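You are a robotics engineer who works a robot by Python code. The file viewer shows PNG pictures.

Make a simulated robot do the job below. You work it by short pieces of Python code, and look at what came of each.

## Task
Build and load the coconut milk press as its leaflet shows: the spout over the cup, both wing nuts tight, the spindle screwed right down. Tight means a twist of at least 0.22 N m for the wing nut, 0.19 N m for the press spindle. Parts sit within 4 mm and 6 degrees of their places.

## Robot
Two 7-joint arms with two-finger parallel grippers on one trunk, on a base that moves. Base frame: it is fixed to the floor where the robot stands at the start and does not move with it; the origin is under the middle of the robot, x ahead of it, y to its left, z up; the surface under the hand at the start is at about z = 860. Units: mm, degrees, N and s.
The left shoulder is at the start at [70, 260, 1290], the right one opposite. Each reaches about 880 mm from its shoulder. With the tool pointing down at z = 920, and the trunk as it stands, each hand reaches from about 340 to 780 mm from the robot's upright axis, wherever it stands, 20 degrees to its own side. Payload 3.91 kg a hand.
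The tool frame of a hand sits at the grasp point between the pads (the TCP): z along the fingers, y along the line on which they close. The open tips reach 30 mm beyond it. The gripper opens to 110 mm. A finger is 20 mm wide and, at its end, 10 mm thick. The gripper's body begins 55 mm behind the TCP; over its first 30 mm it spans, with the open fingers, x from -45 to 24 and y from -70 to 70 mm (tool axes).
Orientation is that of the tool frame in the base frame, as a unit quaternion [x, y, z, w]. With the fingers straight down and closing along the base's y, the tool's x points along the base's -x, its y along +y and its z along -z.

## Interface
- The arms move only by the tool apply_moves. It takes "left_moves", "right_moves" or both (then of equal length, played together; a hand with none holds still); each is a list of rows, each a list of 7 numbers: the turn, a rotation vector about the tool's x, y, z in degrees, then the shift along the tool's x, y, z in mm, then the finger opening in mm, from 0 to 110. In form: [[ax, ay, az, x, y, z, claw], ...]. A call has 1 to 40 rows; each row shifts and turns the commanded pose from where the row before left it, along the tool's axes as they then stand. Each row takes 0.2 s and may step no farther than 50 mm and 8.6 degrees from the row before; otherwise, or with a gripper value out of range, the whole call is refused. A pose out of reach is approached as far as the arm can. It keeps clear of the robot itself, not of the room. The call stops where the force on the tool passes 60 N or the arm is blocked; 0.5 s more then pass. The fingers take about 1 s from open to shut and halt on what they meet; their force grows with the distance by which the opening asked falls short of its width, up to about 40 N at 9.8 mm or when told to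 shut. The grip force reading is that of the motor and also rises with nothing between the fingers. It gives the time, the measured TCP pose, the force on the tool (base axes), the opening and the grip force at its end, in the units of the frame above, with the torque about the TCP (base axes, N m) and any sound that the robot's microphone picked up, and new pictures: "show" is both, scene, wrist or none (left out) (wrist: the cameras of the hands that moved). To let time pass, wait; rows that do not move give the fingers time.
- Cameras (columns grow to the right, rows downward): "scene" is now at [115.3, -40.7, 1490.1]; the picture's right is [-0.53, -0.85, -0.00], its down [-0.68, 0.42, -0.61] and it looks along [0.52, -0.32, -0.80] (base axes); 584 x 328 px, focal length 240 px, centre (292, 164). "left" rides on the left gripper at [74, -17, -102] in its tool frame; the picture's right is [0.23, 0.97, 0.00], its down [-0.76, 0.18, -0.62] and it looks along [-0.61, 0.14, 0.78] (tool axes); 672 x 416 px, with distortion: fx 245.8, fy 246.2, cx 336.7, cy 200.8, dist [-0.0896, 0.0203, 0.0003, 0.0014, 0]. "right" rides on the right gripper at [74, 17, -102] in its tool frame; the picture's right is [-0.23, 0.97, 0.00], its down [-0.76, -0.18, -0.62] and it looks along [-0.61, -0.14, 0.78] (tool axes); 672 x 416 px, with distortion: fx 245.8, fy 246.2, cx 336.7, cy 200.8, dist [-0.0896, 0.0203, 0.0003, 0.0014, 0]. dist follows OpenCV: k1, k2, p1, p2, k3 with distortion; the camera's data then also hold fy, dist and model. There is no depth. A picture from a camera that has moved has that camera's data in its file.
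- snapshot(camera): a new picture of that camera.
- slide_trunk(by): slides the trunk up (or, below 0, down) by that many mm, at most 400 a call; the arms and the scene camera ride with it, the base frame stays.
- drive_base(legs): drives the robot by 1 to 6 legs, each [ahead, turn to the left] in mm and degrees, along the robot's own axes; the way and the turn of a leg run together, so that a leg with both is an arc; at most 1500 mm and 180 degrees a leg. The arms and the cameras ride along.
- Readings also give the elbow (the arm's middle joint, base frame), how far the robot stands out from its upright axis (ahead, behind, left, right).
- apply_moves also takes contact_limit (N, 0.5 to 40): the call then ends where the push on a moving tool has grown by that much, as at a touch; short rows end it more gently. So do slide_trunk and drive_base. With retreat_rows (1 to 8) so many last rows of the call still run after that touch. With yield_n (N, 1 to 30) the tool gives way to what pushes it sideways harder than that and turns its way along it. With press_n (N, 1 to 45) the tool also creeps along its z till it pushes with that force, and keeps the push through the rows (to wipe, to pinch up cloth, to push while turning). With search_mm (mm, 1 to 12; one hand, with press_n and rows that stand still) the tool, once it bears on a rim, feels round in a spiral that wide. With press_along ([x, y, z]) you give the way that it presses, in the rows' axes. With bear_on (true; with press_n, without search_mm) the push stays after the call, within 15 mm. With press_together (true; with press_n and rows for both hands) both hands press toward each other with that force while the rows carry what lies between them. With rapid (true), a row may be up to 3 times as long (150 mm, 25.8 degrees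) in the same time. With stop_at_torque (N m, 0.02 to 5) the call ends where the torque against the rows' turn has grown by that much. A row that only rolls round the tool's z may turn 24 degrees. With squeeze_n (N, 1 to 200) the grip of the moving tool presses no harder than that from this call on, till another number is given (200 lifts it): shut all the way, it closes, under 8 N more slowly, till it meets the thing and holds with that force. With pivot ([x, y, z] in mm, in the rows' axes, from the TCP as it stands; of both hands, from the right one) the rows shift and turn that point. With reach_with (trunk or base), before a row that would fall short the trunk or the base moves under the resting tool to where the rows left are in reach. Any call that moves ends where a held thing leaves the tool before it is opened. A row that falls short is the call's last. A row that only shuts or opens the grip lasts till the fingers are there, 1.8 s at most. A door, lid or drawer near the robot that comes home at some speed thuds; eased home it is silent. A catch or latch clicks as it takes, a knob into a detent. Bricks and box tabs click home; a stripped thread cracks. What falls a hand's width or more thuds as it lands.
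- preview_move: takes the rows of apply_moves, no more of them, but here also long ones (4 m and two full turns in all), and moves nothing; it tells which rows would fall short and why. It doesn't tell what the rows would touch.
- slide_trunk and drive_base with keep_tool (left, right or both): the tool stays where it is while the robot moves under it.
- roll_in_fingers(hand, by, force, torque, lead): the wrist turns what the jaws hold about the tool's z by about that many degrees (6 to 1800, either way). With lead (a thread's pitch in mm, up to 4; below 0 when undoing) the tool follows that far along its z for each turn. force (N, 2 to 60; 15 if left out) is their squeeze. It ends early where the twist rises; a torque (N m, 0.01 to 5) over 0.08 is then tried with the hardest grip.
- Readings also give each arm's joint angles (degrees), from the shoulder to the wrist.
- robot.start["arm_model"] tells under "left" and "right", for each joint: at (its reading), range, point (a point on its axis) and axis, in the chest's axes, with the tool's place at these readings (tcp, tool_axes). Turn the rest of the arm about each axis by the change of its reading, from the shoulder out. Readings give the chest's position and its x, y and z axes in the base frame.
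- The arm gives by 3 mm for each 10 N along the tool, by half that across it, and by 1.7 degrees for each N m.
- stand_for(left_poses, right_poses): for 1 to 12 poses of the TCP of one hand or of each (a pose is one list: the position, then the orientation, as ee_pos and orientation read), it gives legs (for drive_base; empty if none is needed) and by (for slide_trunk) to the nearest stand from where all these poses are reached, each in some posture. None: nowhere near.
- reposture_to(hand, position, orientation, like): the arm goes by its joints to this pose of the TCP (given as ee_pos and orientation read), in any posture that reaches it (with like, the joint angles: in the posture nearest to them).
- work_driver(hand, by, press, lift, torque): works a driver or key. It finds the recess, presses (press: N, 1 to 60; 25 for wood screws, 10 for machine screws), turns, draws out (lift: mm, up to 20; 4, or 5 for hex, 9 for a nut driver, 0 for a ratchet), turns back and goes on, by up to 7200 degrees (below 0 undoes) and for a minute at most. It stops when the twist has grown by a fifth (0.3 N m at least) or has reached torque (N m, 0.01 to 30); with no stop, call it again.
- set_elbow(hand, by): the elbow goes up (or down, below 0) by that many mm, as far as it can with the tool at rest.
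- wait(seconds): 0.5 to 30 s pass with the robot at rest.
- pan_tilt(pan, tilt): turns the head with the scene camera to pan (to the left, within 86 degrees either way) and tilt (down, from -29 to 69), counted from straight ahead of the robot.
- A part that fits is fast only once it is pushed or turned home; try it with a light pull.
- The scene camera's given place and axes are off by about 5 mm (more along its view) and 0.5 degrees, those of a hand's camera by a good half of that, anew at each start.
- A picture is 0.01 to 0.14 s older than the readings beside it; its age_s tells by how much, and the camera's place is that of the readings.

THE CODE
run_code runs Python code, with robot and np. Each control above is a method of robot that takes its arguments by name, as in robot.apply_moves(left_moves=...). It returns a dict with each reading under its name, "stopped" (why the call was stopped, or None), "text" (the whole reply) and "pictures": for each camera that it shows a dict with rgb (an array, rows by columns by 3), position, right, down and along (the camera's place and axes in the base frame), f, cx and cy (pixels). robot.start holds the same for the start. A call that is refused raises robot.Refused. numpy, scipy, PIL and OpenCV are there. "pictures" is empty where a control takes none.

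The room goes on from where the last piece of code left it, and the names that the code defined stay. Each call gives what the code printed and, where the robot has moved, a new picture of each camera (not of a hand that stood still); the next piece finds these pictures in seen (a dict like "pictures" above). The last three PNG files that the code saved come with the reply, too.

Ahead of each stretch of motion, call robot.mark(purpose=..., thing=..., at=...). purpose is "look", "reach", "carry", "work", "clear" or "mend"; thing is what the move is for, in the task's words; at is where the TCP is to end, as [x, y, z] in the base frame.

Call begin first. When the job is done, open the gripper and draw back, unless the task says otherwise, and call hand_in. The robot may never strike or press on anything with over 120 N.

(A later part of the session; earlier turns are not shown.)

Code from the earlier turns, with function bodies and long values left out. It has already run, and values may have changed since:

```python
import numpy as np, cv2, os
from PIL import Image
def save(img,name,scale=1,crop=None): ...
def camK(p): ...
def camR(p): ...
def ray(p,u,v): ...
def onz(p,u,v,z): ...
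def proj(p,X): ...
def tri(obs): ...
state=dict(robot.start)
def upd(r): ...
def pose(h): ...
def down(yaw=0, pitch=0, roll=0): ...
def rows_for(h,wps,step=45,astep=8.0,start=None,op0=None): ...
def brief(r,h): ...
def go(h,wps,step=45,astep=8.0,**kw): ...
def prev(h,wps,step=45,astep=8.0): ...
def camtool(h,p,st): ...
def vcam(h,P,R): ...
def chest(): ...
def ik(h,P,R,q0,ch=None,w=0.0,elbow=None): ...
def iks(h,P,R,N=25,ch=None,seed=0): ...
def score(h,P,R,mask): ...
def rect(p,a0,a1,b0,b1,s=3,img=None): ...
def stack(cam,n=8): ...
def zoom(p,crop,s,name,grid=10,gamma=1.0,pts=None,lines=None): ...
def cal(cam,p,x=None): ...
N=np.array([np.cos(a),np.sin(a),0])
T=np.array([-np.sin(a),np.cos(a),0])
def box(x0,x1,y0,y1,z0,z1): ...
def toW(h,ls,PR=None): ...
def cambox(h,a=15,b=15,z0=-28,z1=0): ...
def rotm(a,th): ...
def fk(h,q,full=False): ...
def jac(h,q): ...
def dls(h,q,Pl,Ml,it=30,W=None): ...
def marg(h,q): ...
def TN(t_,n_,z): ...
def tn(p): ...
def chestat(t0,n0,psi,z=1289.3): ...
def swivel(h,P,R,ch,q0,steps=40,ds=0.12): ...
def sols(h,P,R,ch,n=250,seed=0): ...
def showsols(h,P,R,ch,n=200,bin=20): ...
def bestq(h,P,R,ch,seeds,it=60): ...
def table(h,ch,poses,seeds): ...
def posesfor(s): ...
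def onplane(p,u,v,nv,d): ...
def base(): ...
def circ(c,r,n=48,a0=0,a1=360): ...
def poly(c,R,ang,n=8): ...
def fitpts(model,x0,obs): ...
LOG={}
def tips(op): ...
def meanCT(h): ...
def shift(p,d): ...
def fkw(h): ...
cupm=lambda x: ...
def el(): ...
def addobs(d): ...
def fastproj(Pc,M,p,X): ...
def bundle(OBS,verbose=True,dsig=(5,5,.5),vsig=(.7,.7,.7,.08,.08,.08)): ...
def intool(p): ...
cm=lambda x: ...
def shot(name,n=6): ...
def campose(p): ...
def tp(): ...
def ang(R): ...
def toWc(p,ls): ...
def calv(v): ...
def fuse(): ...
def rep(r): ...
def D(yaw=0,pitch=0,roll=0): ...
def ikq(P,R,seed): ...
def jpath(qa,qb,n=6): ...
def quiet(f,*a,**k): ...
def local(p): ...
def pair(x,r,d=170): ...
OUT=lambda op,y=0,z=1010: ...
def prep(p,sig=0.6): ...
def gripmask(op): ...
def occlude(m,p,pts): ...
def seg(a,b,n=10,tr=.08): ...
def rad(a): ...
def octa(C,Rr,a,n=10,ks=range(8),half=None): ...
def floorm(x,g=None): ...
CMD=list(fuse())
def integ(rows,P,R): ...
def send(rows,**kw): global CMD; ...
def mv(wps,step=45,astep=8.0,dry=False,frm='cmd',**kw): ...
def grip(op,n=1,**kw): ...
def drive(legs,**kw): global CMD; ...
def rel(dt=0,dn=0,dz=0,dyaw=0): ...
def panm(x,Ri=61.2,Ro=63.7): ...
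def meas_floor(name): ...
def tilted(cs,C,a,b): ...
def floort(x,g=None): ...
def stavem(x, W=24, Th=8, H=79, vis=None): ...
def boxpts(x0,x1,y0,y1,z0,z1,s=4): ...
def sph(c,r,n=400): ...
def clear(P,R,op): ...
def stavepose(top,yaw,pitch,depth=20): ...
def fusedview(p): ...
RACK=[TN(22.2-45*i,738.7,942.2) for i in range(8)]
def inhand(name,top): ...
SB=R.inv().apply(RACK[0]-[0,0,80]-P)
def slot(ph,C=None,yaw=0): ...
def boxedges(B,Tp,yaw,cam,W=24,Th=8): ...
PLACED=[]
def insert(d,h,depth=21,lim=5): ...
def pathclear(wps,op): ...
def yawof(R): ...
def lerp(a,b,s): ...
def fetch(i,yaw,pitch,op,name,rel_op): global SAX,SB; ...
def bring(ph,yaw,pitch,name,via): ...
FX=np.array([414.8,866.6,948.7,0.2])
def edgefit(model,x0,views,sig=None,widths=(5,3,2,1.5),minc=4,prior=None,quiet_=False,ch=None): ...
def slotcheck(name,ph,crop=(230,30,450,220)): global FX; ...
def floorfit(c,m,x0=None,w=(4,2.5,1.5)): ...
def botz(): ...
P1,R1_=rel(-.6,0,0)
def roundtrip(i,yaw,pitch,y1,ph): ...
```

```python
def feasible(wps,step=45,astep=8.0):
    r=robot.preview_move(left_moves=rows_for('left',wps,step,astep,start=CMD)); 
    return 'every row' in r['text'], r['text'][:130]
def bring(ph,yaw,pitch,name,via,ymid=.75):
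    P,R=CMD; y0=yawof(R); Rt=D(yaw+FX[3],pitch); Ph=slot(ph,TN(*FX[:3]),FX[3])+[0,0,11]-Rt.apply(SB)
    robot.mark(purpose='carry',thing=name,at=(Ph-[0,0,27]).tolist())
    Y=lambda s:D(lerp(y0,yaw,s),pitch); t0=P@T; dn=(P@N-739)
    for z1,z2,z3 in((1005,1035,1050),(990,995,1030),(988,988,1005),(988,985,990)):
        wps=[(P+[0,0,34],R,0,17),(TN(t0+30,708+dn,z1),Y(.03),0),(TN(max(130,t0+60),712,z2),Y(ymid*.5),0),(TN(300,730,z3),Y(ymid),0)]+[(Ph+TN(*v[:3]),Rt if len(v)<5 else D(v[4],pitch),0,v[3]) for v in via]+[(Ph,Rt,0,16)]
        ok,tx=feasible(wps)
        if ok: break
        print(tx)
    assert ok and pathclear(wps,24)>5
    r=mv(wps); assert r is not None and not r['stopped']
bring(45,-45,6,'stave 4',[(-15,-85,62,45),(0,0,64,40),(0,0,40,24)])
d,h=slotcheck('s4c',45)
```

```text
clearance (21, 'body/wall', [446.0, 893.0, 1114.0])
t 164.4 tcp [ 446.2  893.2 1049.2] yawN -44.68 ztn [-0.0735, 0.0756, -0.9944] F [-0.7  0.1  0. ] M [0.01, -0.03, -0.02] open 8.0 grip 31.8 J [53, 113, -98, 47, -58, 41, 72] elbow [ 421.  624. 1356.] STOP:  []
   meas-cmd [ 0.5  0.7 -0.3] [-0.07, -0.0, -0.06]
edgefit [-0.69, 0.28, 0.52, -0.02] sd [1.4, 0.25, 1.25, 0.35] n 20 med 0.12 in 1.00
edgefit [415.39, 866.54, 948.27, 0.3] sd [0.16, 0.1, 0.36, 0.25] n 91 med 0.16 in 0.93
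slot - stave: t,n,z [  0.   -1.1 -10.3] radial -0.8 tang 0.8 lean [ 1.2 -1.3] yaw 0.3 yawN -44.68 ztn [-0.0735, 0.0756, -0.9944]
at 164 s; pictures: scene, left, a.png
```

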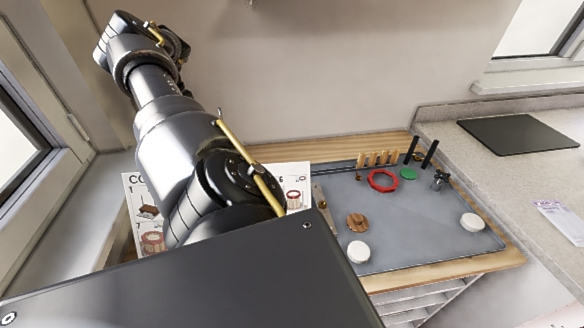

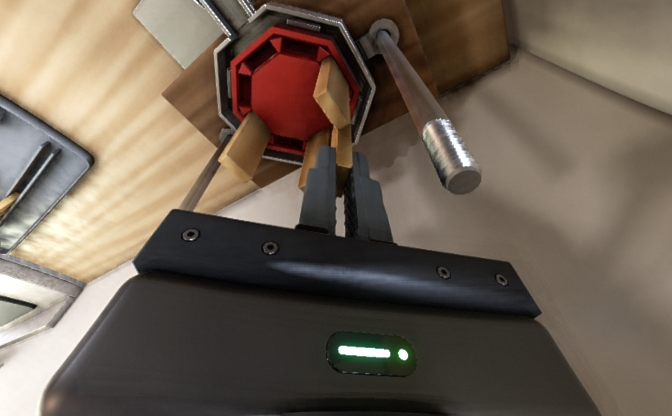

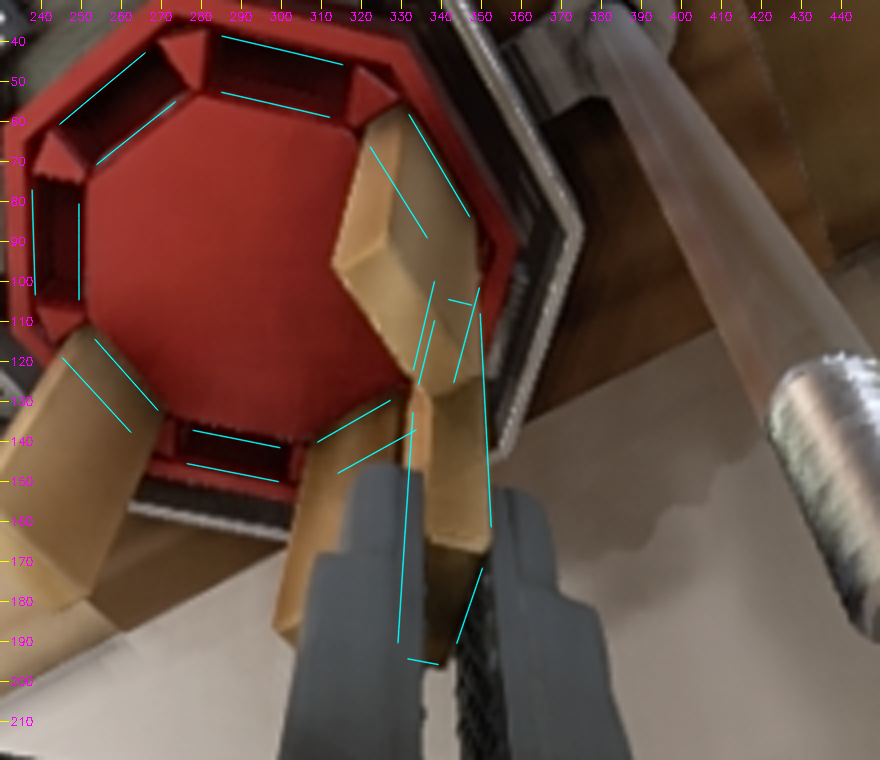

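```python
def inhandfit(name,show=None):
    global SB,SAX
    c,P,R=local(LOG[name]); m0=gripmask(LOG[name]['open'])
    B0=P+R.apply(SB); ax=R.apply(SAX); ex=R.apply([1,0,0])*[1,1,0]; ex/=np.linalg.norm(ex); ey=R.apply([0,1,0])
    es,hull=boxedges(B0,B0+ax*80,0,c['position']); use=[i for i,(u,_) in enumerate(es) if u]
    BT=lambda x:(B0+ex*x[0]+ey*x[1],B0+ax*80+ex*x[2]+ey*x[1])
    def mod(x):
        B,Tp=BT(x); o=[s for _,s in boxedges(B,Tp,0,c['position'],24+x[3],8+x[3])[0]]
        return o+[seg(Tp+ex*12-ey*3,Tp+ex*12+ey*3,8)]
    m0[160:200,339:348]=1
    xs=edgefit(mod,np.zeros(4),[(c,m0,use+[12])],sig=[2,.7,2,.5],widths=(4,2,1.5))
    B,Tp=BT(xs); SB=R.inv().apply(B-P); SAX=R.inv().apply((Tp-B)/80); print('in hand',SB,'lean',tn(Tp-B))
    return zoom(c,(310,90,380,205),6,show,grid=10,gamma=.8,lines=[mod(xs)[i] for i in use+[12]])
def slotcheck2(name,ph):
    global FX
    shot(name) if name not in LOG else None
    c,P,R=local(LOG[name]); B=P+R.apply(SB); Tp=B+R.apply(SAX)*80
    m=occlude(gripmask(LOG[name]['open']),c,boxedges(B,Tp,ph,c['position'],25,9)[1])
    FX,m=floorfit(c,m,x0=[FX[0],FX[1],948.5,FX[3]]); Sl=slot(ph,TN(*FX[:3]),FX[3]); d=Sl-B; e,f=rad(ph)
    print('slot - stave: t,n,z',tn(d),'radial %.1f tang %.1f'%(d@e,d@f),'lean',tn(Tp-B)[:2],'yaw',round(FX[3],1),ang(R))
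    return d*[1,1,0],-d[2]
inhandfit('s4b','a.png'); d,h=slotcheck2('s4c',45)
```

```text
edgefit [-1.24, 0.18, -1.89, 0.58] sd [0.36, 0.15, 0.28, 0.25] n 34 med 0.26 in 0.94
in hand [ 5.5  0.2 90.5] lean [-0.6  0.3 80. ]
edgefit [415.36, 866.52, 948.18, 0.32] sd [0.16, 0.1, 0.35, 0.24] n 96 med 0.17 in 0.91
slot - stave: t,n,z [  0.5  -1.5 -10.4] radial -0.7 tang 1.4 lean [-0.1  0. ] yaw 0.3 yawN -44.68 ztn [-0.0735, 0.0756, -0.9944]
at 164 s; pictures: a.png
```

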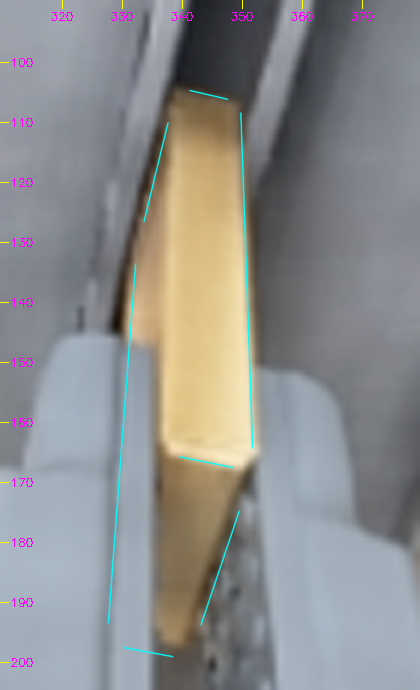

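```python
def insert(d,h,depth=22,lim=8):
    P1,R1_=CMD[0]+d,CMD[1]
    r=mv([(P1-[0,0,max(h-5,1)],R1_,0,3),(P1-[0,0,h+depth],R1_,0,3)],contact_limit=lim); return botz()
z=insert(d,h)
shot('s4d'); zoom(LOG['s4d'],(200,20,450,220),4,'a.png',grid=10,gamma=.8)
```

```text
t 167.4 tcp [ 446.2  891.3 1023. ] yawN -44.62 ztn [-0.0745, 0.0812, -0.9939] F [-1.3  0.7  2.9] M [-0.05, -0.06, 0.0] open 8.0 grip 31.1 J [59, 112, -104, 48, -55, 38, 73] elbow [ 426.  621. 1337.] STOP: stopped in row 11 (left hand): the force on the tool changed by as much as was asked; the commanded pose now l []
   meas-cmd [0.  0.3 0. ] [-0.39, -0.06, 0.02]
bottom z 932.5
at 167 s; pictures: scene, left, a.png
```

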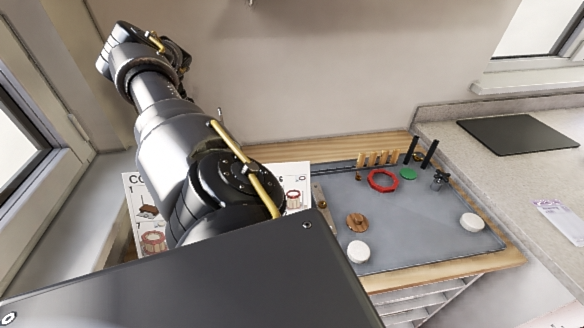

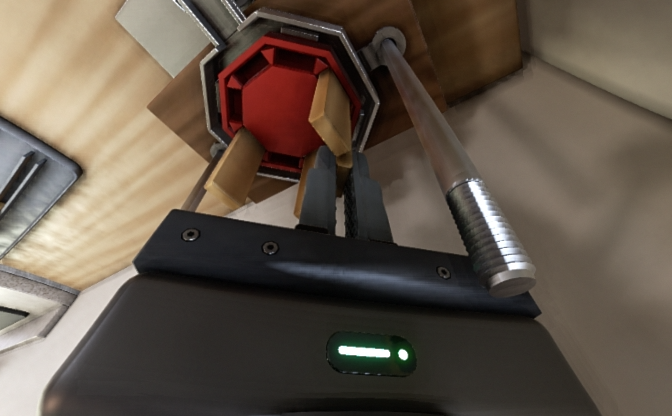

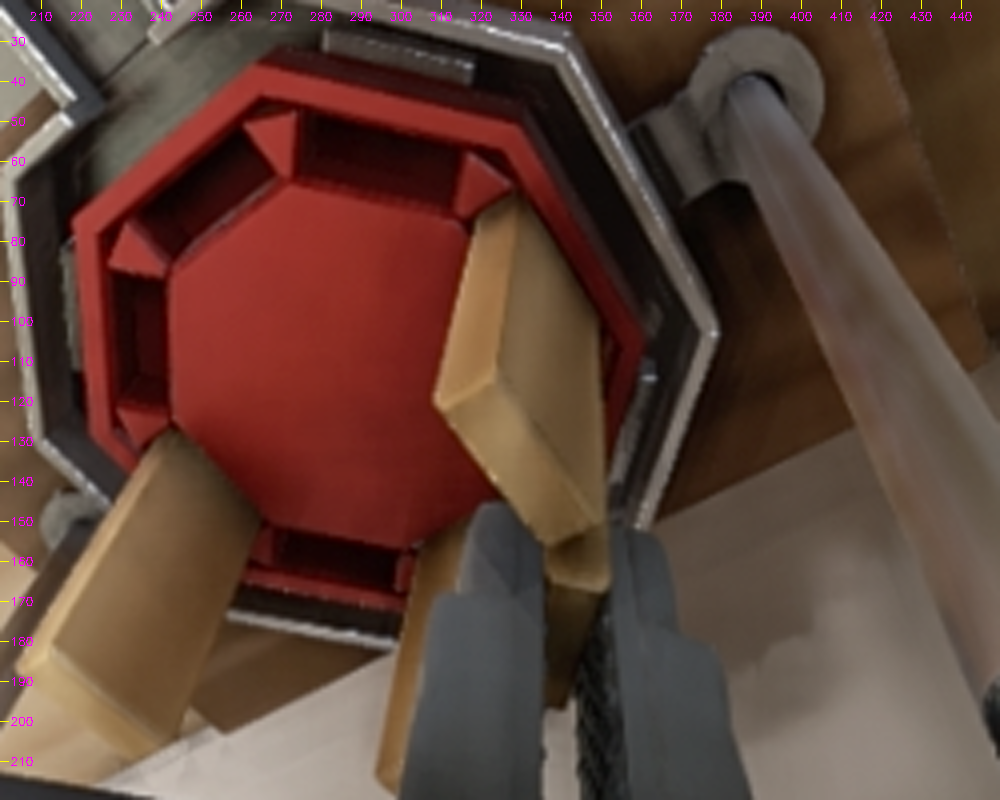

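```python
PLACED.append(45)
for pitch,i in((5,4),(8,4)):
  Pg,Rg=stavepose(RACK[i],-90,pitch); tg=RACK[i]@T; P,R=CMD
  Pq,Rq=stavepose(slot(315,TN(*FX[:3]))+[0,0,63.5],45,pitch); print(clear(Pq,Rq,22))
  out=[(TN(*tn(P)[:2],1060),R,30),(TN(414,785,1062),D(-46,pitch),30),(TN(290,730,1030),D(-60,pitch),30),(TN((290+tg)/2,730,1005),D(-80,pitch),30),(Pg+[0,0,42],Rg,30),(Pg,Rg,30),(Pg+[0,0,34],Rg,0),(TN(tg+30,708,990),Rg,0),(TN(130,712,995),D(-65,pitch),0),(TN(300,730,1030),D(-35,pitch),0)]
  for ya,yb in((-10,30),(0,45)):
    print(feasible(out+[(Pq+TN(10,-85,89),D(ya,pitch),0),(Pq+TN(0,-10,90),D(yb,pitch),0),(Pq+[0,0,85],Rq,0),(Pq,Rq,0)],60,12))
```

```text
[(19, 'body/wall'), (21, 'wrist/wall'), (21, 'lump/wall')]
(True, 'every row is in reach')
(True, 'every row is in reach')
[(18, 'body/rodR'), (22, 'body/wall'), (24, 'brk/rodR')]
(True, 'every row is in reach')
(True, 'every row is in reach')
at 167 s; pictures: scene
```

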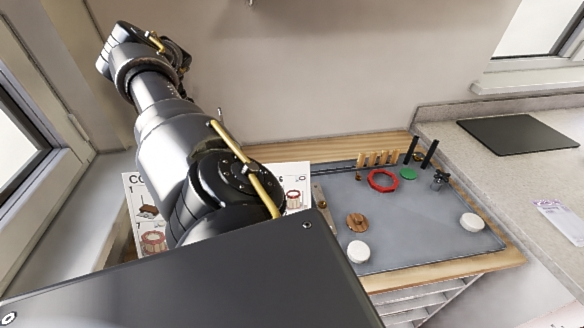

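```python
RACK=[TN(22.2-45*i,739.3,942.2) for i in range(8)]
fetch(4,-90,5,28,('stave 4','stave 5'),22)
assert 5<state['left_opening']<10
shot('s5b'); a=inhandfit('s5b')
bring(315,45,5,'stave 5',[(10,-85,62,45,0),(0,-8,64,35,42),(0,0,58,20),(0,0,40,20)],ymid=.42)
d,h=slotcheck2('s5c',315)
b=zoom(LOG['s5c'],(230,20,450,220),3.45,None,grid=10,gamma=.8); Image.fromarray(np.hstack([a[:690],b[:690]])).save('a.png')
```

```text
t 168.2 tcp [ 446.1  891.6 1022.6] yawN -44.55 ztn [-0.0739, 0.0726, -0.9946] F [ 0.1 -0.4 -0.1] M [0.01, -0.0, 0.01] open 21.8 grip 0.1 J [58, 112, -104, 47, -55, 39, 73] elbow [ 419.  624. 1338.] STOP:  []
   meas-cmd [ 0.   0.5 -0.4] [0.11, -0.03, 0.06]
clearance (13, 'body/rodL', [436.0, 859.0, 1061.0])
t 173.5 tcp [-154.8  740.7  950.9] yawN -89.95 ztn [-0.0874, -0.0012, -0.9962] F [-0.3  0.1 -0.1] M [0.02, 0.05, 0.01] open 27.8 grip 0.0 J [86, 53, -106, 42, -70, 14, 72] elbow [  62.  610. 1263.] STOP:  []
   meas-cmd [ 1.3  1.4 -1.2] [0.07, -0.01, 0.04]
t 174.8 tcp [-154.6  740.7  950.9] yawN -89.95 ztn [-0.0871, -0.0029, -0.9962] F [ 0.6 -0.5 -0.3] M [0.02, 0.01, -0.01] open 7.9 grip 30.1 J [86, 53, -106, 42, -71, 14, 72] elbow [  61.  611. 1267.] STOP:  []
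   meas-cmd [ 1.5  1.4 -1.2] [0.17, 0.0, 0.04]
bottom in tool [ 4.5 -1.1 88.7]
edgefit [-1.15, 0.34, -1.71, 0.61] sd [0.37, 0.17, 0.32, 0.27] n 30 med 0.21 in 0.93
in hand [ 3.4  0.3 88.8] lean [-0.6  0.2 80. ]
left hand would fall short: row 8, 9, 10, 11, 12, 13, 14, 15, 16 (row 8: joint 5 at its end (1 is at the shoulder); short by 8.0 m
clearance (20, 'body/wall', [384.0, 892.0, 1106.0])
t 181.2 tcp [ 384.2  891.7 1046.6] yawN 45.56 ztn [0.0617, 0.058, -0.9964] F [-0.7 -0.4 -0.4] M [0.01, -0.01, 0.03] open 7.9 grip 29.9 J [47, 109, -83, 53, -68, 26, 166] elbow [ 387.  636. 1358.] STOP:  []
   meas-cmd [ 0.5 -0.5 -1.3] [0.17, -0.03, 0.25]
edgefit [414.98, 866.47, 949.02, -0.11] sd [0.28, 0.16, 0.49, 0.32] n 54 med 0.22 in 0.87
slot - stave: t,n,z [-1.   0.5 -8.8] radial 1.1 tang -0.4 lean [0.4 0.6] yaw -0.1 yawN 45.56 ztn [0.0617, 0.058, -0.9964]
at 181 s; pictures: scene, left, a.png
```

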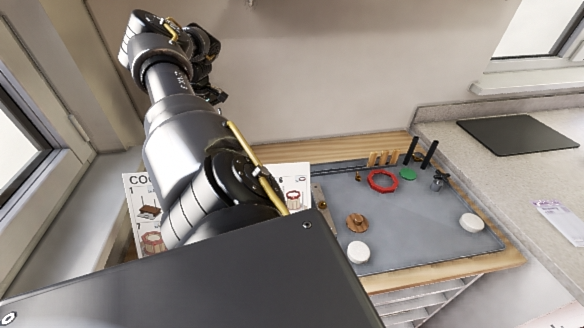

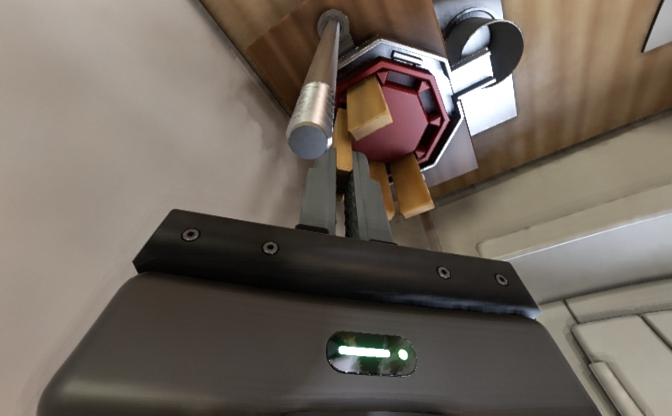

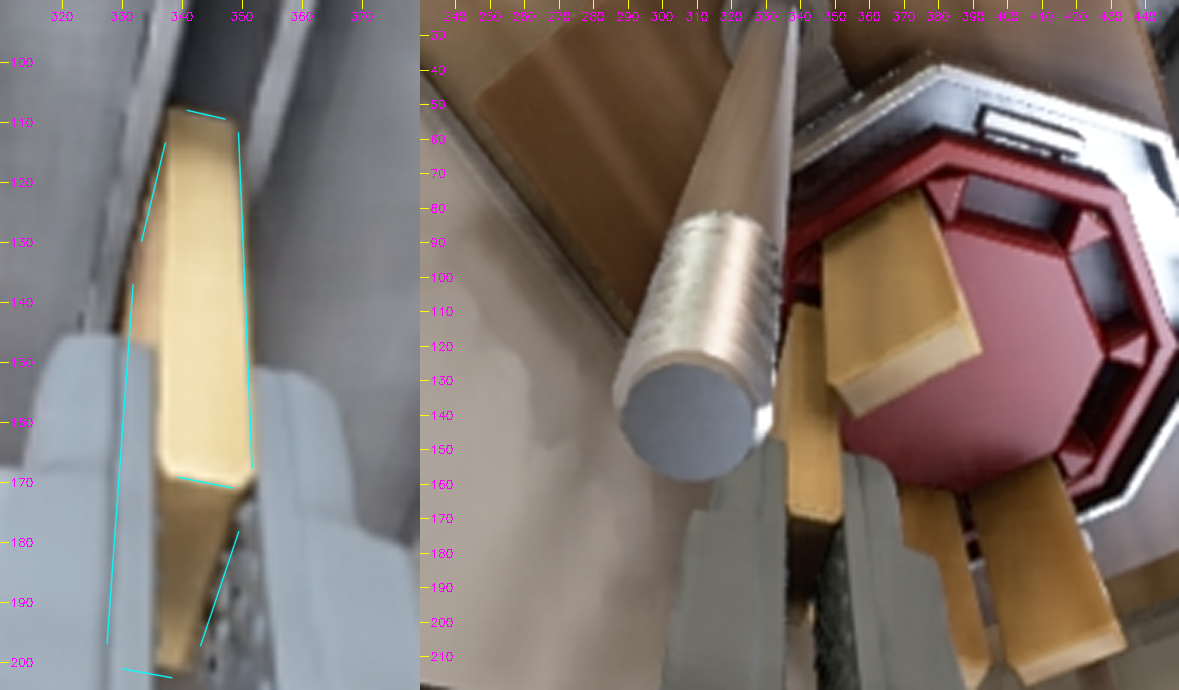

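```python
z=insert(d,h)
assert z<934
PLACED.append(315); shot('s5d'); zoom(LOG['s5d'],(260,20,480,240),3.5,'a.png',grid=10,gamma=.8)
for i,pitch,ph,y1 in((5,5,225,-45),(5,10,225,-45),(5,0,135,-135),(6,25,180,-90),(6,10,225,-45),(7,35,180,-90)):
  Pg,Rg=stavepose(RACK[i],-90,pitch); tg=RACK[i]@T; P,R=CMD
  Pq,Rq=stavepose(slot(ph,TN(*FX[:3]))+[0,0,63.5],y1,pitch)
  out=[(TN(*tn(P)[:2],1060),R,30),(TN(400,830,1062),D(20,pitch),30),(TN(390,780,1050),D(-10,pitch),30),(TN(290,730,1030),D(-50,pitch),30),(TN((290+tg)/2,730,1005),D(-80,pitch),30),(Pg+[0,0,42],Rg,30),(Pg,Rg,30),(Pg+[0,0,34],Rg,0),(TN(tg+30,708,990),Rg,0),(TN(130,712,995),D(-90,pitch),0),(TN(300,730,1030),D(y1,pitch),0),(Pq+TN(0,-40,40),Rq,0),(Pq,Rq,0)]
  print(i,pitch,ph,clear(Pq,Rq,22)[0],feasible(out,70,14))
```

```text
t 184.2 tcp [ 381.8  893.1 1021.3] yawN 45.55 ztn [0.0598, 0.0589, -0.9965] F [-1.1  0.7  2.7] M [-0.06, 0.03, -0.01] open 7.9 grip 29.9 J [54, 107, -90, 51, -67, 24, 166] elbow [ 387.  641. 1341.] STOP: stopped in row 11 (left hand): the force on the tool changed by as much as was asked; the commanded pose now l []
   meas-cmd [-0.8  0.3  0. ] [0.13, -0.14, 0.22]
bottom z 932.5
5 5 225 (18, 'lump/rodR') (True, 'every row is in reach')
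5 10 225 (25, 'lump/rodR') (True, 'every row is in reach')
5 0 135 (25, 'cam/rodL') (False, 'left hand would fall short: row 13, 17, 18, 19, 20 (row 13: joint 5 at its end (1 is at the shoulder); short by 29.0 mm and 3.0 de')
6 25 180 (6, 'body/rodL') (True, 'every row is in reach')
6 10 225 (25, 'lump/rodR') (True, 'every row is in reach')
7 35 180 (0, 'body/rodL') (True, 'every row is in reach')
at 184 s; pictures: scene, left, a.png
```

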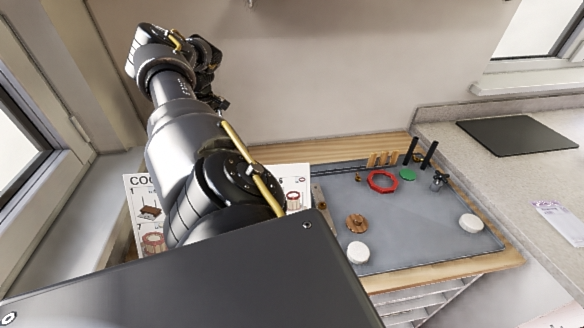

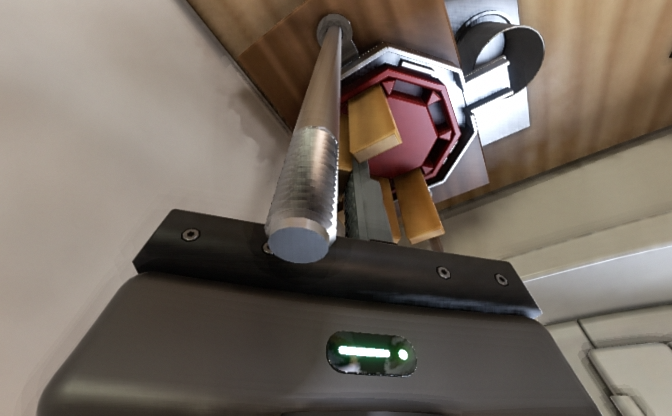

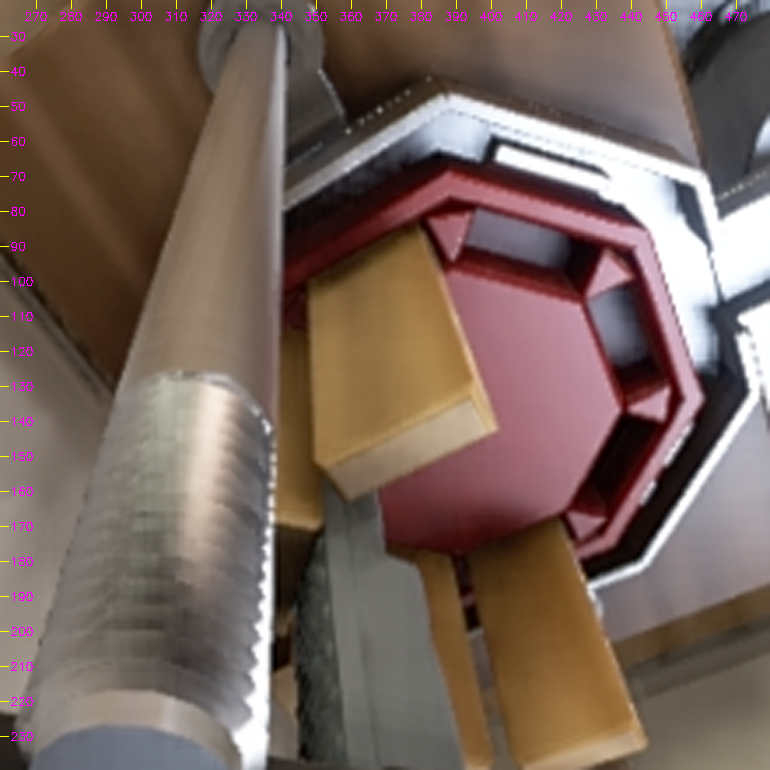

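```python
def fetch(i,yaw,pitch,op,name,rel_op,ex=(.03,.35,.75),back=0):
    global SB,SAX
    robot.mark(purpose='clear',thing=name[0],at=(CMD[0]+[0,0,42]).tolist())
    grip(rel_op)
    P,R=CMD; y0=yawof(R); p0=np.degrees(np.arccos(-R.apply([0,0,1])[2])); Pg,Rg=stavepose(RACK[i]+T*back,yaw,pitch)
    robot.mark(purpose='reach',thing=name[1],at=Pg.tolist())
    Y=lambda s,q:D(lerp(y0,yaw,s),lerp(p0,pitch,q)); tg=RACK[i]@T
    wps=[(TN(*tn(P)[:2],1062),R,rel_op,22),(TN(lerp(P@T,400,.7),780,1062),Y(ex[0],0),op),(TN(290,730,1030),Y(ex[1],.3),op),(TN((290+tg)/2,732,1005),Y(ex[2],.75),op),(Pg+[0,0,42],Rg,op),(Pg,Rg,op,15)]
    assert pathclear(wps,max(op,rel_op))>5
    r=mv(wps); assert r is not None and not r['stopped']
    grip(0); P,R=fuse(); SB=R.inv().apply(RACK[i]-[0,0,80]-P); print('bottom in tool',SB); SB[1]=0; SAX=R.inv().apply([0,0,1]); SAX[1]=0
for pi in(15,20): 
    Pq,Rq=stavepose(slot(180,TN(*FX[:3]))+[0,0,63.5],-90,pi); print(clear(Pq,Rq,22),bestq('left',*stavepose(RACK[6],-90,pi),chest(),[[86,53,-106,42,-70,14,72]])[:2])
Pq,Rq=stavepose(slot(225,TN(*FX[:3]))+[0,0,63.5],-45,35); print(clear(Pq,Rq,22),bestq('left',*stavepose(RACK[7],-90,35),chest(),[[86,53,-106,42,-70,14,72]])[:2])
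```

```text
[(27, 'body/rodL'), (27, 'flange/rodL'), (42, 'cam/rodL')] (np.float64(16.781407969161197), array([  88.1,   41.9, -129.6,   30.8,  -46.8,   35.4,   87.1]))
[(17, 'body/rodL'), (19, 'flange/rodL'), (42, 'wrist/rodL')] (np.float64(26.384512252625655), array([  88.1,   48.6, -120.4,   40.4,  -45.4,   25.9,   85.8]))
[(34, 'body/rodL'), (42, 'fing/rodR'), (53, 'flange/rodL')] (np.float64(30.604011149305784), array([  82.5,   52.3, -113.1,   44.6,  -28.8,   21.2,   89.2]))
at 184 s; pictures: none, as the robot has not moved
```

```python
fetch(7,-90,35,28,('stave 5','stave 6'),22,ex=(.4,.7,.92),back=2)
assert 5<state['left_opening']<10
shot('s6b'); a=zoom(LOG['s6b'],(250,0,450,230),3,'b.png',grid=10); inhandfit('s6b','a.png')
```

```text
t 185.0 tcp [ 382.4  891.7 1020.8] yawN 45.47 ztn [0.0602, 0.059, -0.9964] F [-0.1 -0.5  0.5] M [-0.0, -0.01, 0.01] open 21.9 grip 0.1 J [54, 107, -90, 52, -67, 24, 166] elbow [ 389.  640. 1341.] STOP:  []
   meas-cmd [-0.2 -1.1 -0.5] [0.12, -0.11, 0.15]
clearance (15, 'body/rodR', [385.0, 869.0, 1062.0])
t 191.9 tcp [-279.6  741.1  945.3] yawN -89.77 ztn [-0.5675, 0.0007, -0.8234] F [ 0.4 -0.6  0.1] M [0.01, -0.01, 0.0] open 28.0 grip 0.1 J [72, 50, -78, 35, -48, 11, 65] elbow [  56.  599. 1214.] STOP:  []
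   meas-cmd [-0.3  1.8 -3.3] [0.07, 0.42, 0.18]
t 193.1 tcp [-278.2  740.3  944.9] yawN -89.60 ztn [-0.5752, -0.0028, -0.818] F [-0.3 -0.5 -0.8] M [0.01, -0.02, -0.04] open 8.1 grip 28.0 J [71, 51, -78, 36, -48, 11, 65] elbow [  58.  599. 1214.] STOP:  []
   meas-cmd [ 1.1  1.  -3.7] [0.32, -0.11, 0.18]
bottom in tool [35.6 -0.5 76. ]
edgefit [-0.86, -1.26, -0.49, -0.43] sd [0.69, 0.2, 1.08, 0.33] n 23 med 0.18 in 0.87
in hand [34.9 -1.3 76.5] lean [ 0.4  0.4 80. ]
at 193 s; pictures: scene, left, b.png, a.png
```

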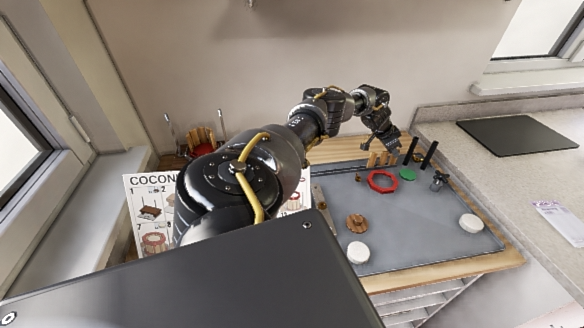

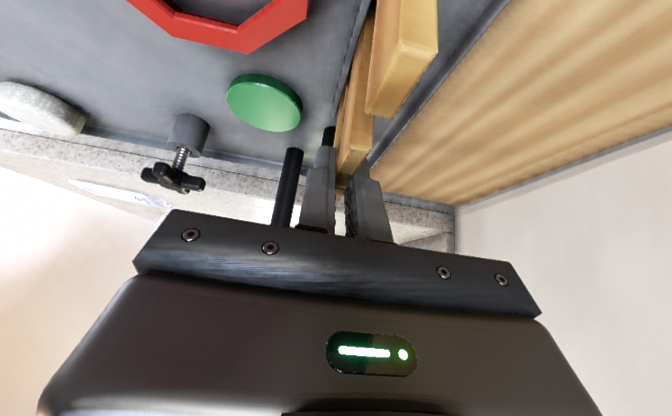

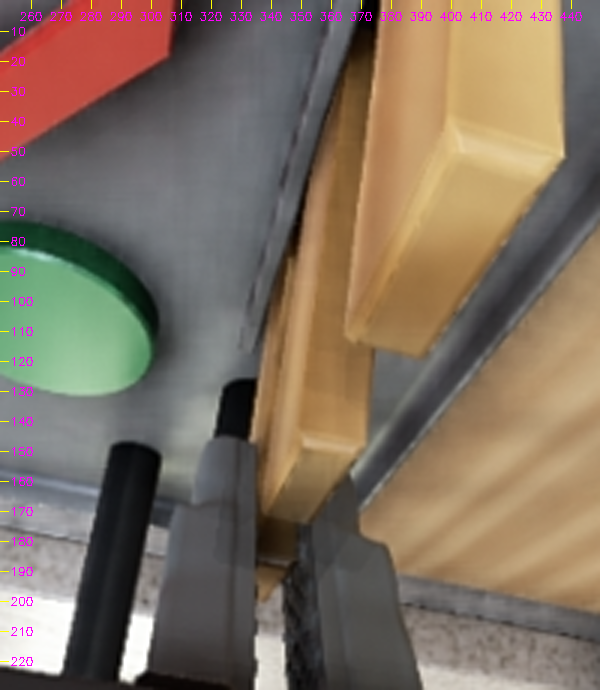

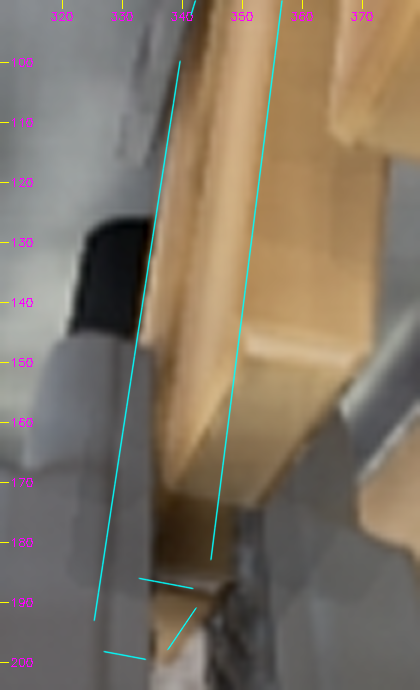

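```python
P,R=fuse(); SB=R.inv().apply(RACK[7]-[0,0,80]-P); SB[1]=0.2; SAX=R.inv().apply([0,0,1]); SAX[1]=0
bring(225,-45,35,'stave 6',[(-18,-55,16,45),(-14,-18,10,25)],ymid=.8)
d,h=slotcheck('s6c',225,crop=(230,0,470,220))
```

```text
clearance (34, 'body/rodL', [397.0, 828.0, 1043.0])
t 198.1 tcp [ 397.6  829.2 1041.7] yawN -45.18 ztn [-0.4043, 0.405, -0.82] F [ 0.6  0.1 -0.3] M [0.01, 0.01, 0.03] open 8.0 grip 27.7 J [66, 138, -111, 93, -16, 17, 93] elbow [ 543.  516. 1385.] STOP:  []
   meas-cmd [ 0.9  1.5 -1.1] [-0.01, 0.14, 0.01]
edgefit [0.35, -0.41, 0.53, 1.05] sd [1.53, 0.16, 1.36, 0.2] n 37 med 0.12 in 1.00
edgefit [413.23, 866.52, 948.52, 0.58] sd [0.22, 0.29, 0.42, 0.26] n 62 med 0.33 in 0.89
slot - stave: t,n,z [ -3.1  -0.6 -10.4] radial 2.6 tang 1.8 lean [-0.2 -0. ] yaw 0.6 yawN -45.18 ztn [-0.4043, 0.405, -0.82]
at 198 s; pictures: scene, left, a.png
```

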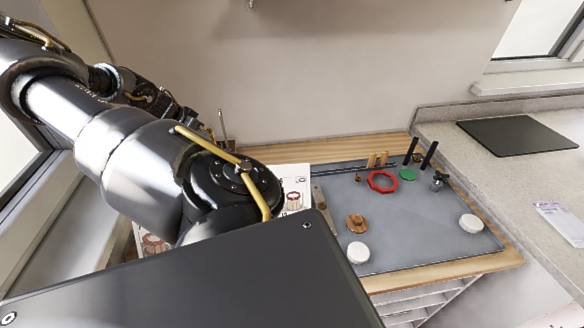

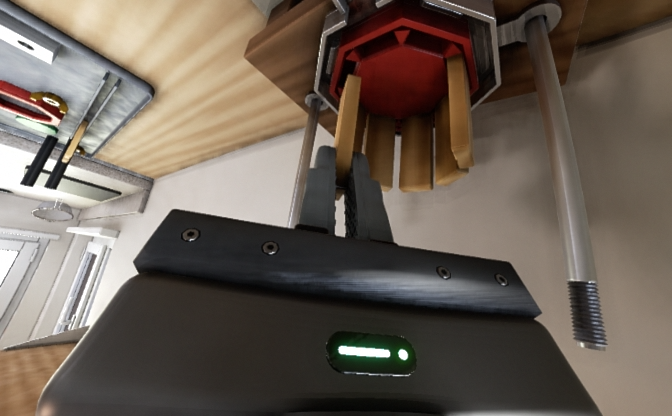

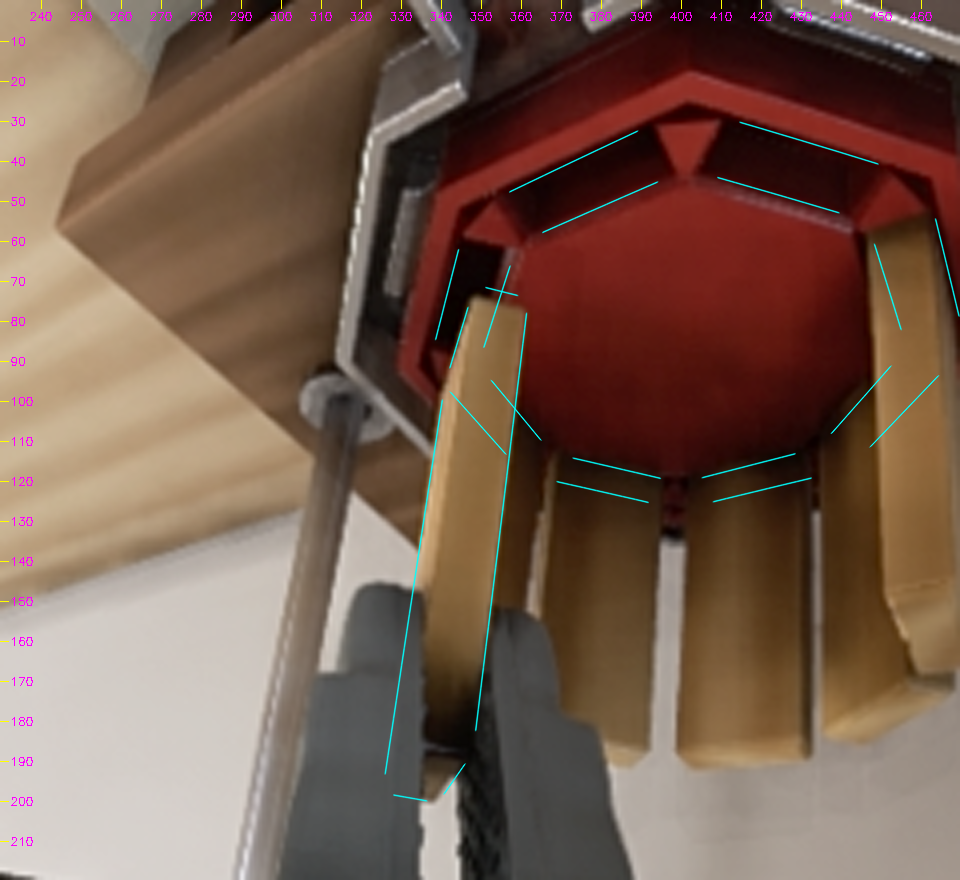

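```python
print(d,h,PLACED)
print(tn(fuse()[0]))
```

```text
[-1.8 -2.6 -0. ] 10.414742724942016 [0, 90, 270, 45, 315]
[ 397.6  829.2 1041.7]
at 198 s; pictures: none, as the robot has not moved
```

```python
shot('s6d'); d2,h2=slotcheck('s6d',225)
print(tn(d2),h2,FX)
c,P,R=local(LOG['s6d']); zoom(c,(260,60,420,200),6,'b.png',grid=10,gamma=.8)
```

```text
edgefit [-1.94, -0.24, 0.41, 1.2] sd [0.41, 0.12, 1.37, 0.18] n 40 med 0.16 in 1.00
edgefit [412.42, 867.06, 948.06, -0.03] sd [0.22, 0.3, 0.42, 0.26] n 60 med 0.16 in 0.87
slot - stave: t,n,z [ -2.1  -2.1 -10.9] radial 3.0 tang -0.0 lean [ 1.4 -1.6] yaw -0.0 yawN -45.18 ztn [-0.4043, 0.405, -0.82]
[-2.1 -2.1 -0. ] 10.87784188565297 [412.4 867.1 948.1  -0. ]
at 198 s; pictures: a.png, b.png
```

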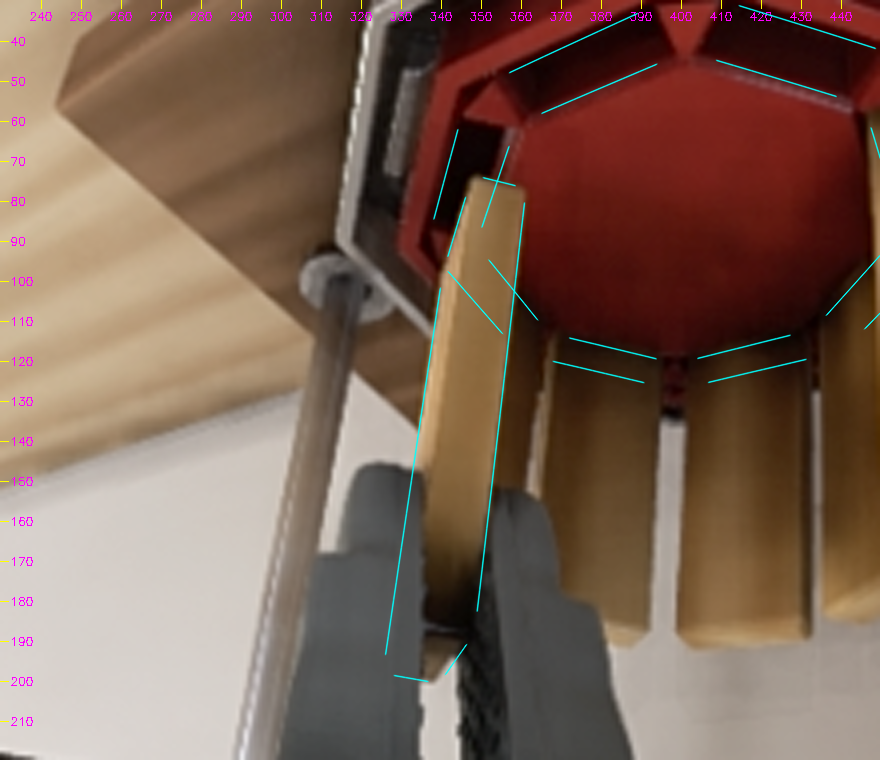

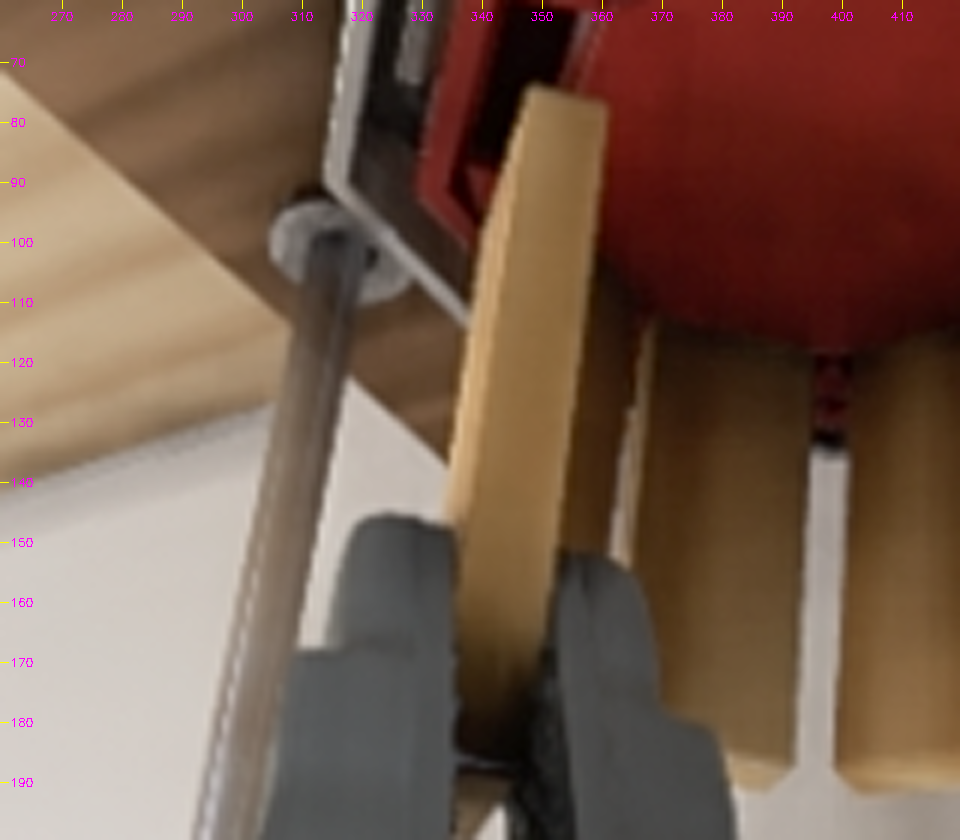

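```python
d=TN(-2.3,-1.7,0); h=10.6
robot.mark(purpose='carry',thing='stave 6',at=(CMD[0]+d-[0,0,27]).tolist())
insert(d,h)
```

```text
t 201.2 tcp [ 395.   826.7 1015.2] yawN -45.16 ztn [-0.4027, 0.408, -0.8194] F [0.7 0.3 2.2] M [-0.11, -0.04, 0.01] open 8.0 grip 28.0 J [70, 136, -115, 92, -14, 15, 91] elbow [ 547.  523. 1370.] STOP: stopped in row 12 (left hand): the force on the tool changed by as much as was asked; the commanded pose now l []
   meas-cmd [0.6 0.8 0. ] [-0.16, 0.2, 0.13]
bottom z 932.5
at 201 s; pictures: scene, left
```

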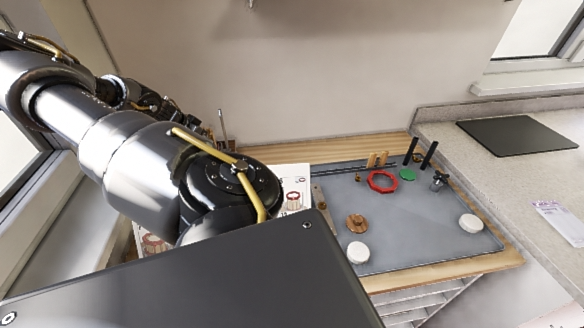

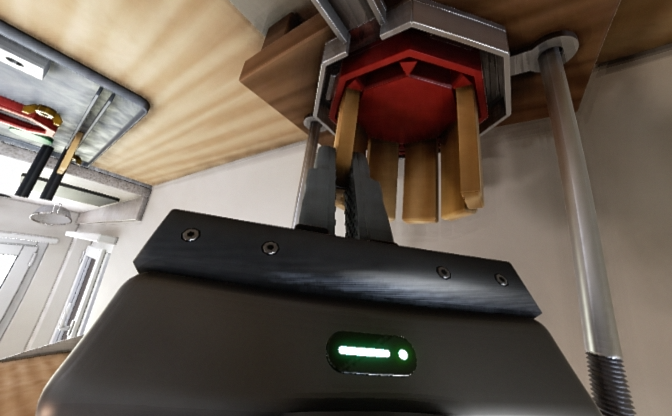

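```python
PLACED.append(225)
def fetchplan(i,yaw,pitch,op,rel_op,ex=(.03,.35,.75),back=0):
    P,R=CMD; y0=yawof(R); p0=np.degrees(np.arccos(-R.apply([0,0,1])[2])); Pg,Rg=stavepose(RACK[i]+T*back,yaw,pitch)
    Y=lambda s,q:D(lerp(y0,yaw,s),lerp(p0,pitch,q)); tg=RACK[i]@T
    return [(TN(*tn(P)[:2],1062),R,rel_op,22),(TN(lerp(P@T,400,.7),780,1062),Y(ex[0],0),op),(TN(290,730,1030),Y(ex[1],.3),op),(TN((290+tg)/2,732,1005),Y(ex[2],.75),op),(Pg+[0,0,42],Rg,op),(Pg,Rg,op,15)]
for p in (15,20):
    w=fetchplan(6,-90,p,28,22); print(p,pathclear(w,28),feasible(w))
print([tn(r) for r in RACK])
```

```text
clearance (36, 'body/rodL', [394.0, 826.0, 1031.0])
15 36 (True, 'every row is in reach')
clearance (36, 'body/rodL', [394.0, 826.0, 1031.0])
20 36 (True, 'every row is in reach')
[array([ 22.2, 739.3, 942.2]), array([-22.8, 739.3, 942.2]), array([-67.8, 739.3, 942.2]), array([-112.8,  739.3,  942.2]), array([-157.8,  739.3,  942.2]), array([-202.8,  739.3,  942.2]), array([-247.8,  739.3,  942.2]), array([-292.8,  739.3,  942.2])]
at 201 s; pictures: scene
```

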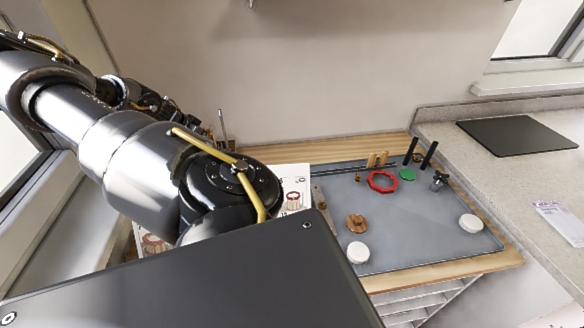

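```python
fetch(6,-90,18,28,('stave 6','stave 7'),22)
shot('s7a'); inhandfit('s7a','a.png')
```

```text
t 202.0 tcp [ 393.6  826.6 1014.1] yawN -45.17 ztn [-0.4036, 0.4094, -0.8182] F [ 0.1 -0.1 -0.1] M [0.01, -0.01, -0.01] open 22.0 grip 0.1 J [70, 136, -115, 92, -14, 15, 91] elbow [ 547.  523. 1370.] STOP:  []
   meas-cmd [-0.8  0.6 -1.1] [-0.26, 0.13, 0.14]
clearance (36, 'body/rodL', [394.0, 826.0, 1031.0])
t 207.8 tcp [-242.3  739.9  950.1] yawN -89.99 ztn [-0.3105, 0.0011, -0.9506] F [0.8 0.9 0.2] M [0.01, 0.02, 0.03] open 28.1 grip 0.0 J [81, 40, -101, 15, -62, 23, 63] elbow [  -7.  555. 1235.] STOP:  []
   meas-cmd [-0.6  0.6 -1.1] [-0.06, -0.09, 0.03]
t 208.9 tcp [-242.   739.1  950.2] yawN -89.98 ztn [-0.3092, -0.0016, -0.951] F [-0.4 -0.6  0.6] M [0.0, -0.04, 0.03] open 8.0 grip 31.2 J [81, 40, -101, 15, -62, 23, 63] elbow [  -4.  555. 1237.] STOP:  []
   meas-cmd [-0.4 -0.2 -1. ] [0.09, -0.01, -0.01]
bottom in tool [21.7  0.3 85.5]
edgefit [-2.35, -0.08, -2.88, 0.19] sd [0.62, 0.12, 0.34, 0.21] n 40 med 0.28 in 0.85
in hand [19.5 -0.1 86.2] lean [-0.5  0.1 80. ]
at 209 s; pictures: scene, left, a.png
```

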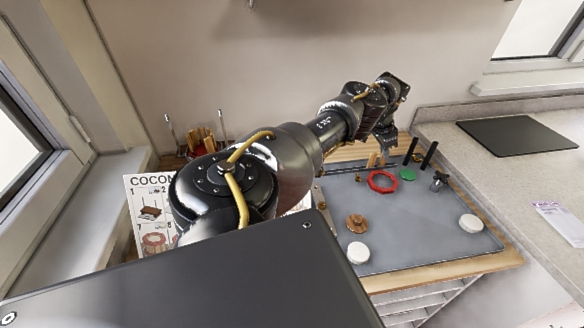

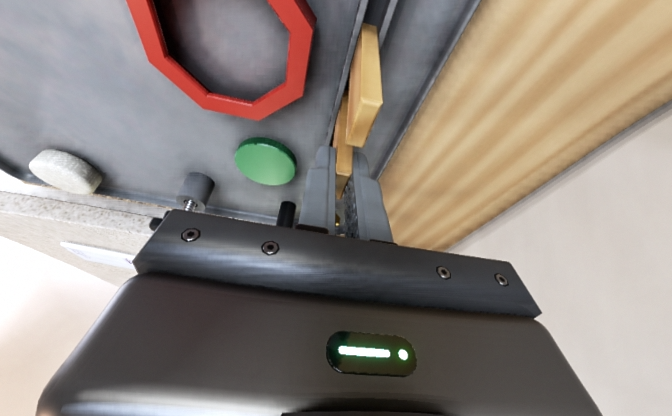

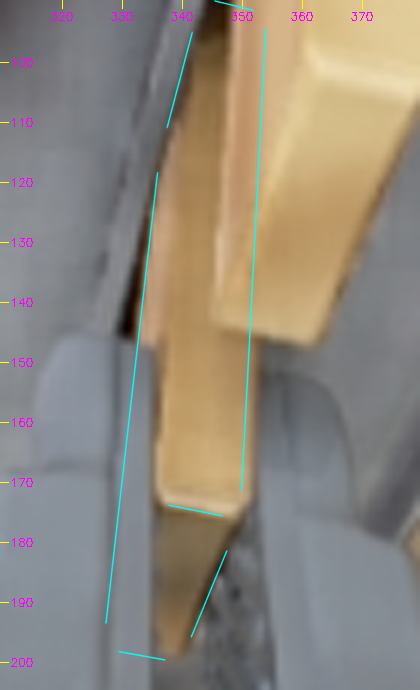

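```python
FX=np.array([413.8,866.6,948.3,0.])
bring(180,-90,18,'stave 7',[(-25,-52,8,35),(0,-20,2,22)],ymid=.9)
shot('s7b'); d,h=slotcheck('s7b',180)
```

```text
clearance (28, 'body/rodL', [422.0, 816.0, 1048.0])
t 214.2 tcp [ 422.5  827.  1046. ] yawN -89.73 ztn [-0.308, -0.0026, -0.9514] F [-0.8  0.4  0.3] M [-0.01, 0.0, 0.02] open 8.0 grip 30.9 J [66, 124, -100, 65, -59, 40, 29] elbow [ 490.  579. 1363.] STOP:  []
   meas-cmd [ 0.6  0.6 -1.3] [0.22, 0.06, 0.19]
edgefit [-0.23, 0.18, 1.06, 1.07] sd [0.36, 0.14, 1.31, 0.21] n 38 med 0.14 in 1.00
edgefit [413.72, 864.86, 947.97, 0.19] sd [0.24, 0.15, 0.49, 0.32] n 56 med 0.28 in 0.93
slot - stave: t,n,z [ -0.7  -2.2 -10.1] radial 2.2 tang 0.7 lean [0.6 0.3] yaw 0.2 yawN -89.73 ztn [-0.308, -0.0026, -0.9514]
at 214 s; pictures: scene, left, a.png
```

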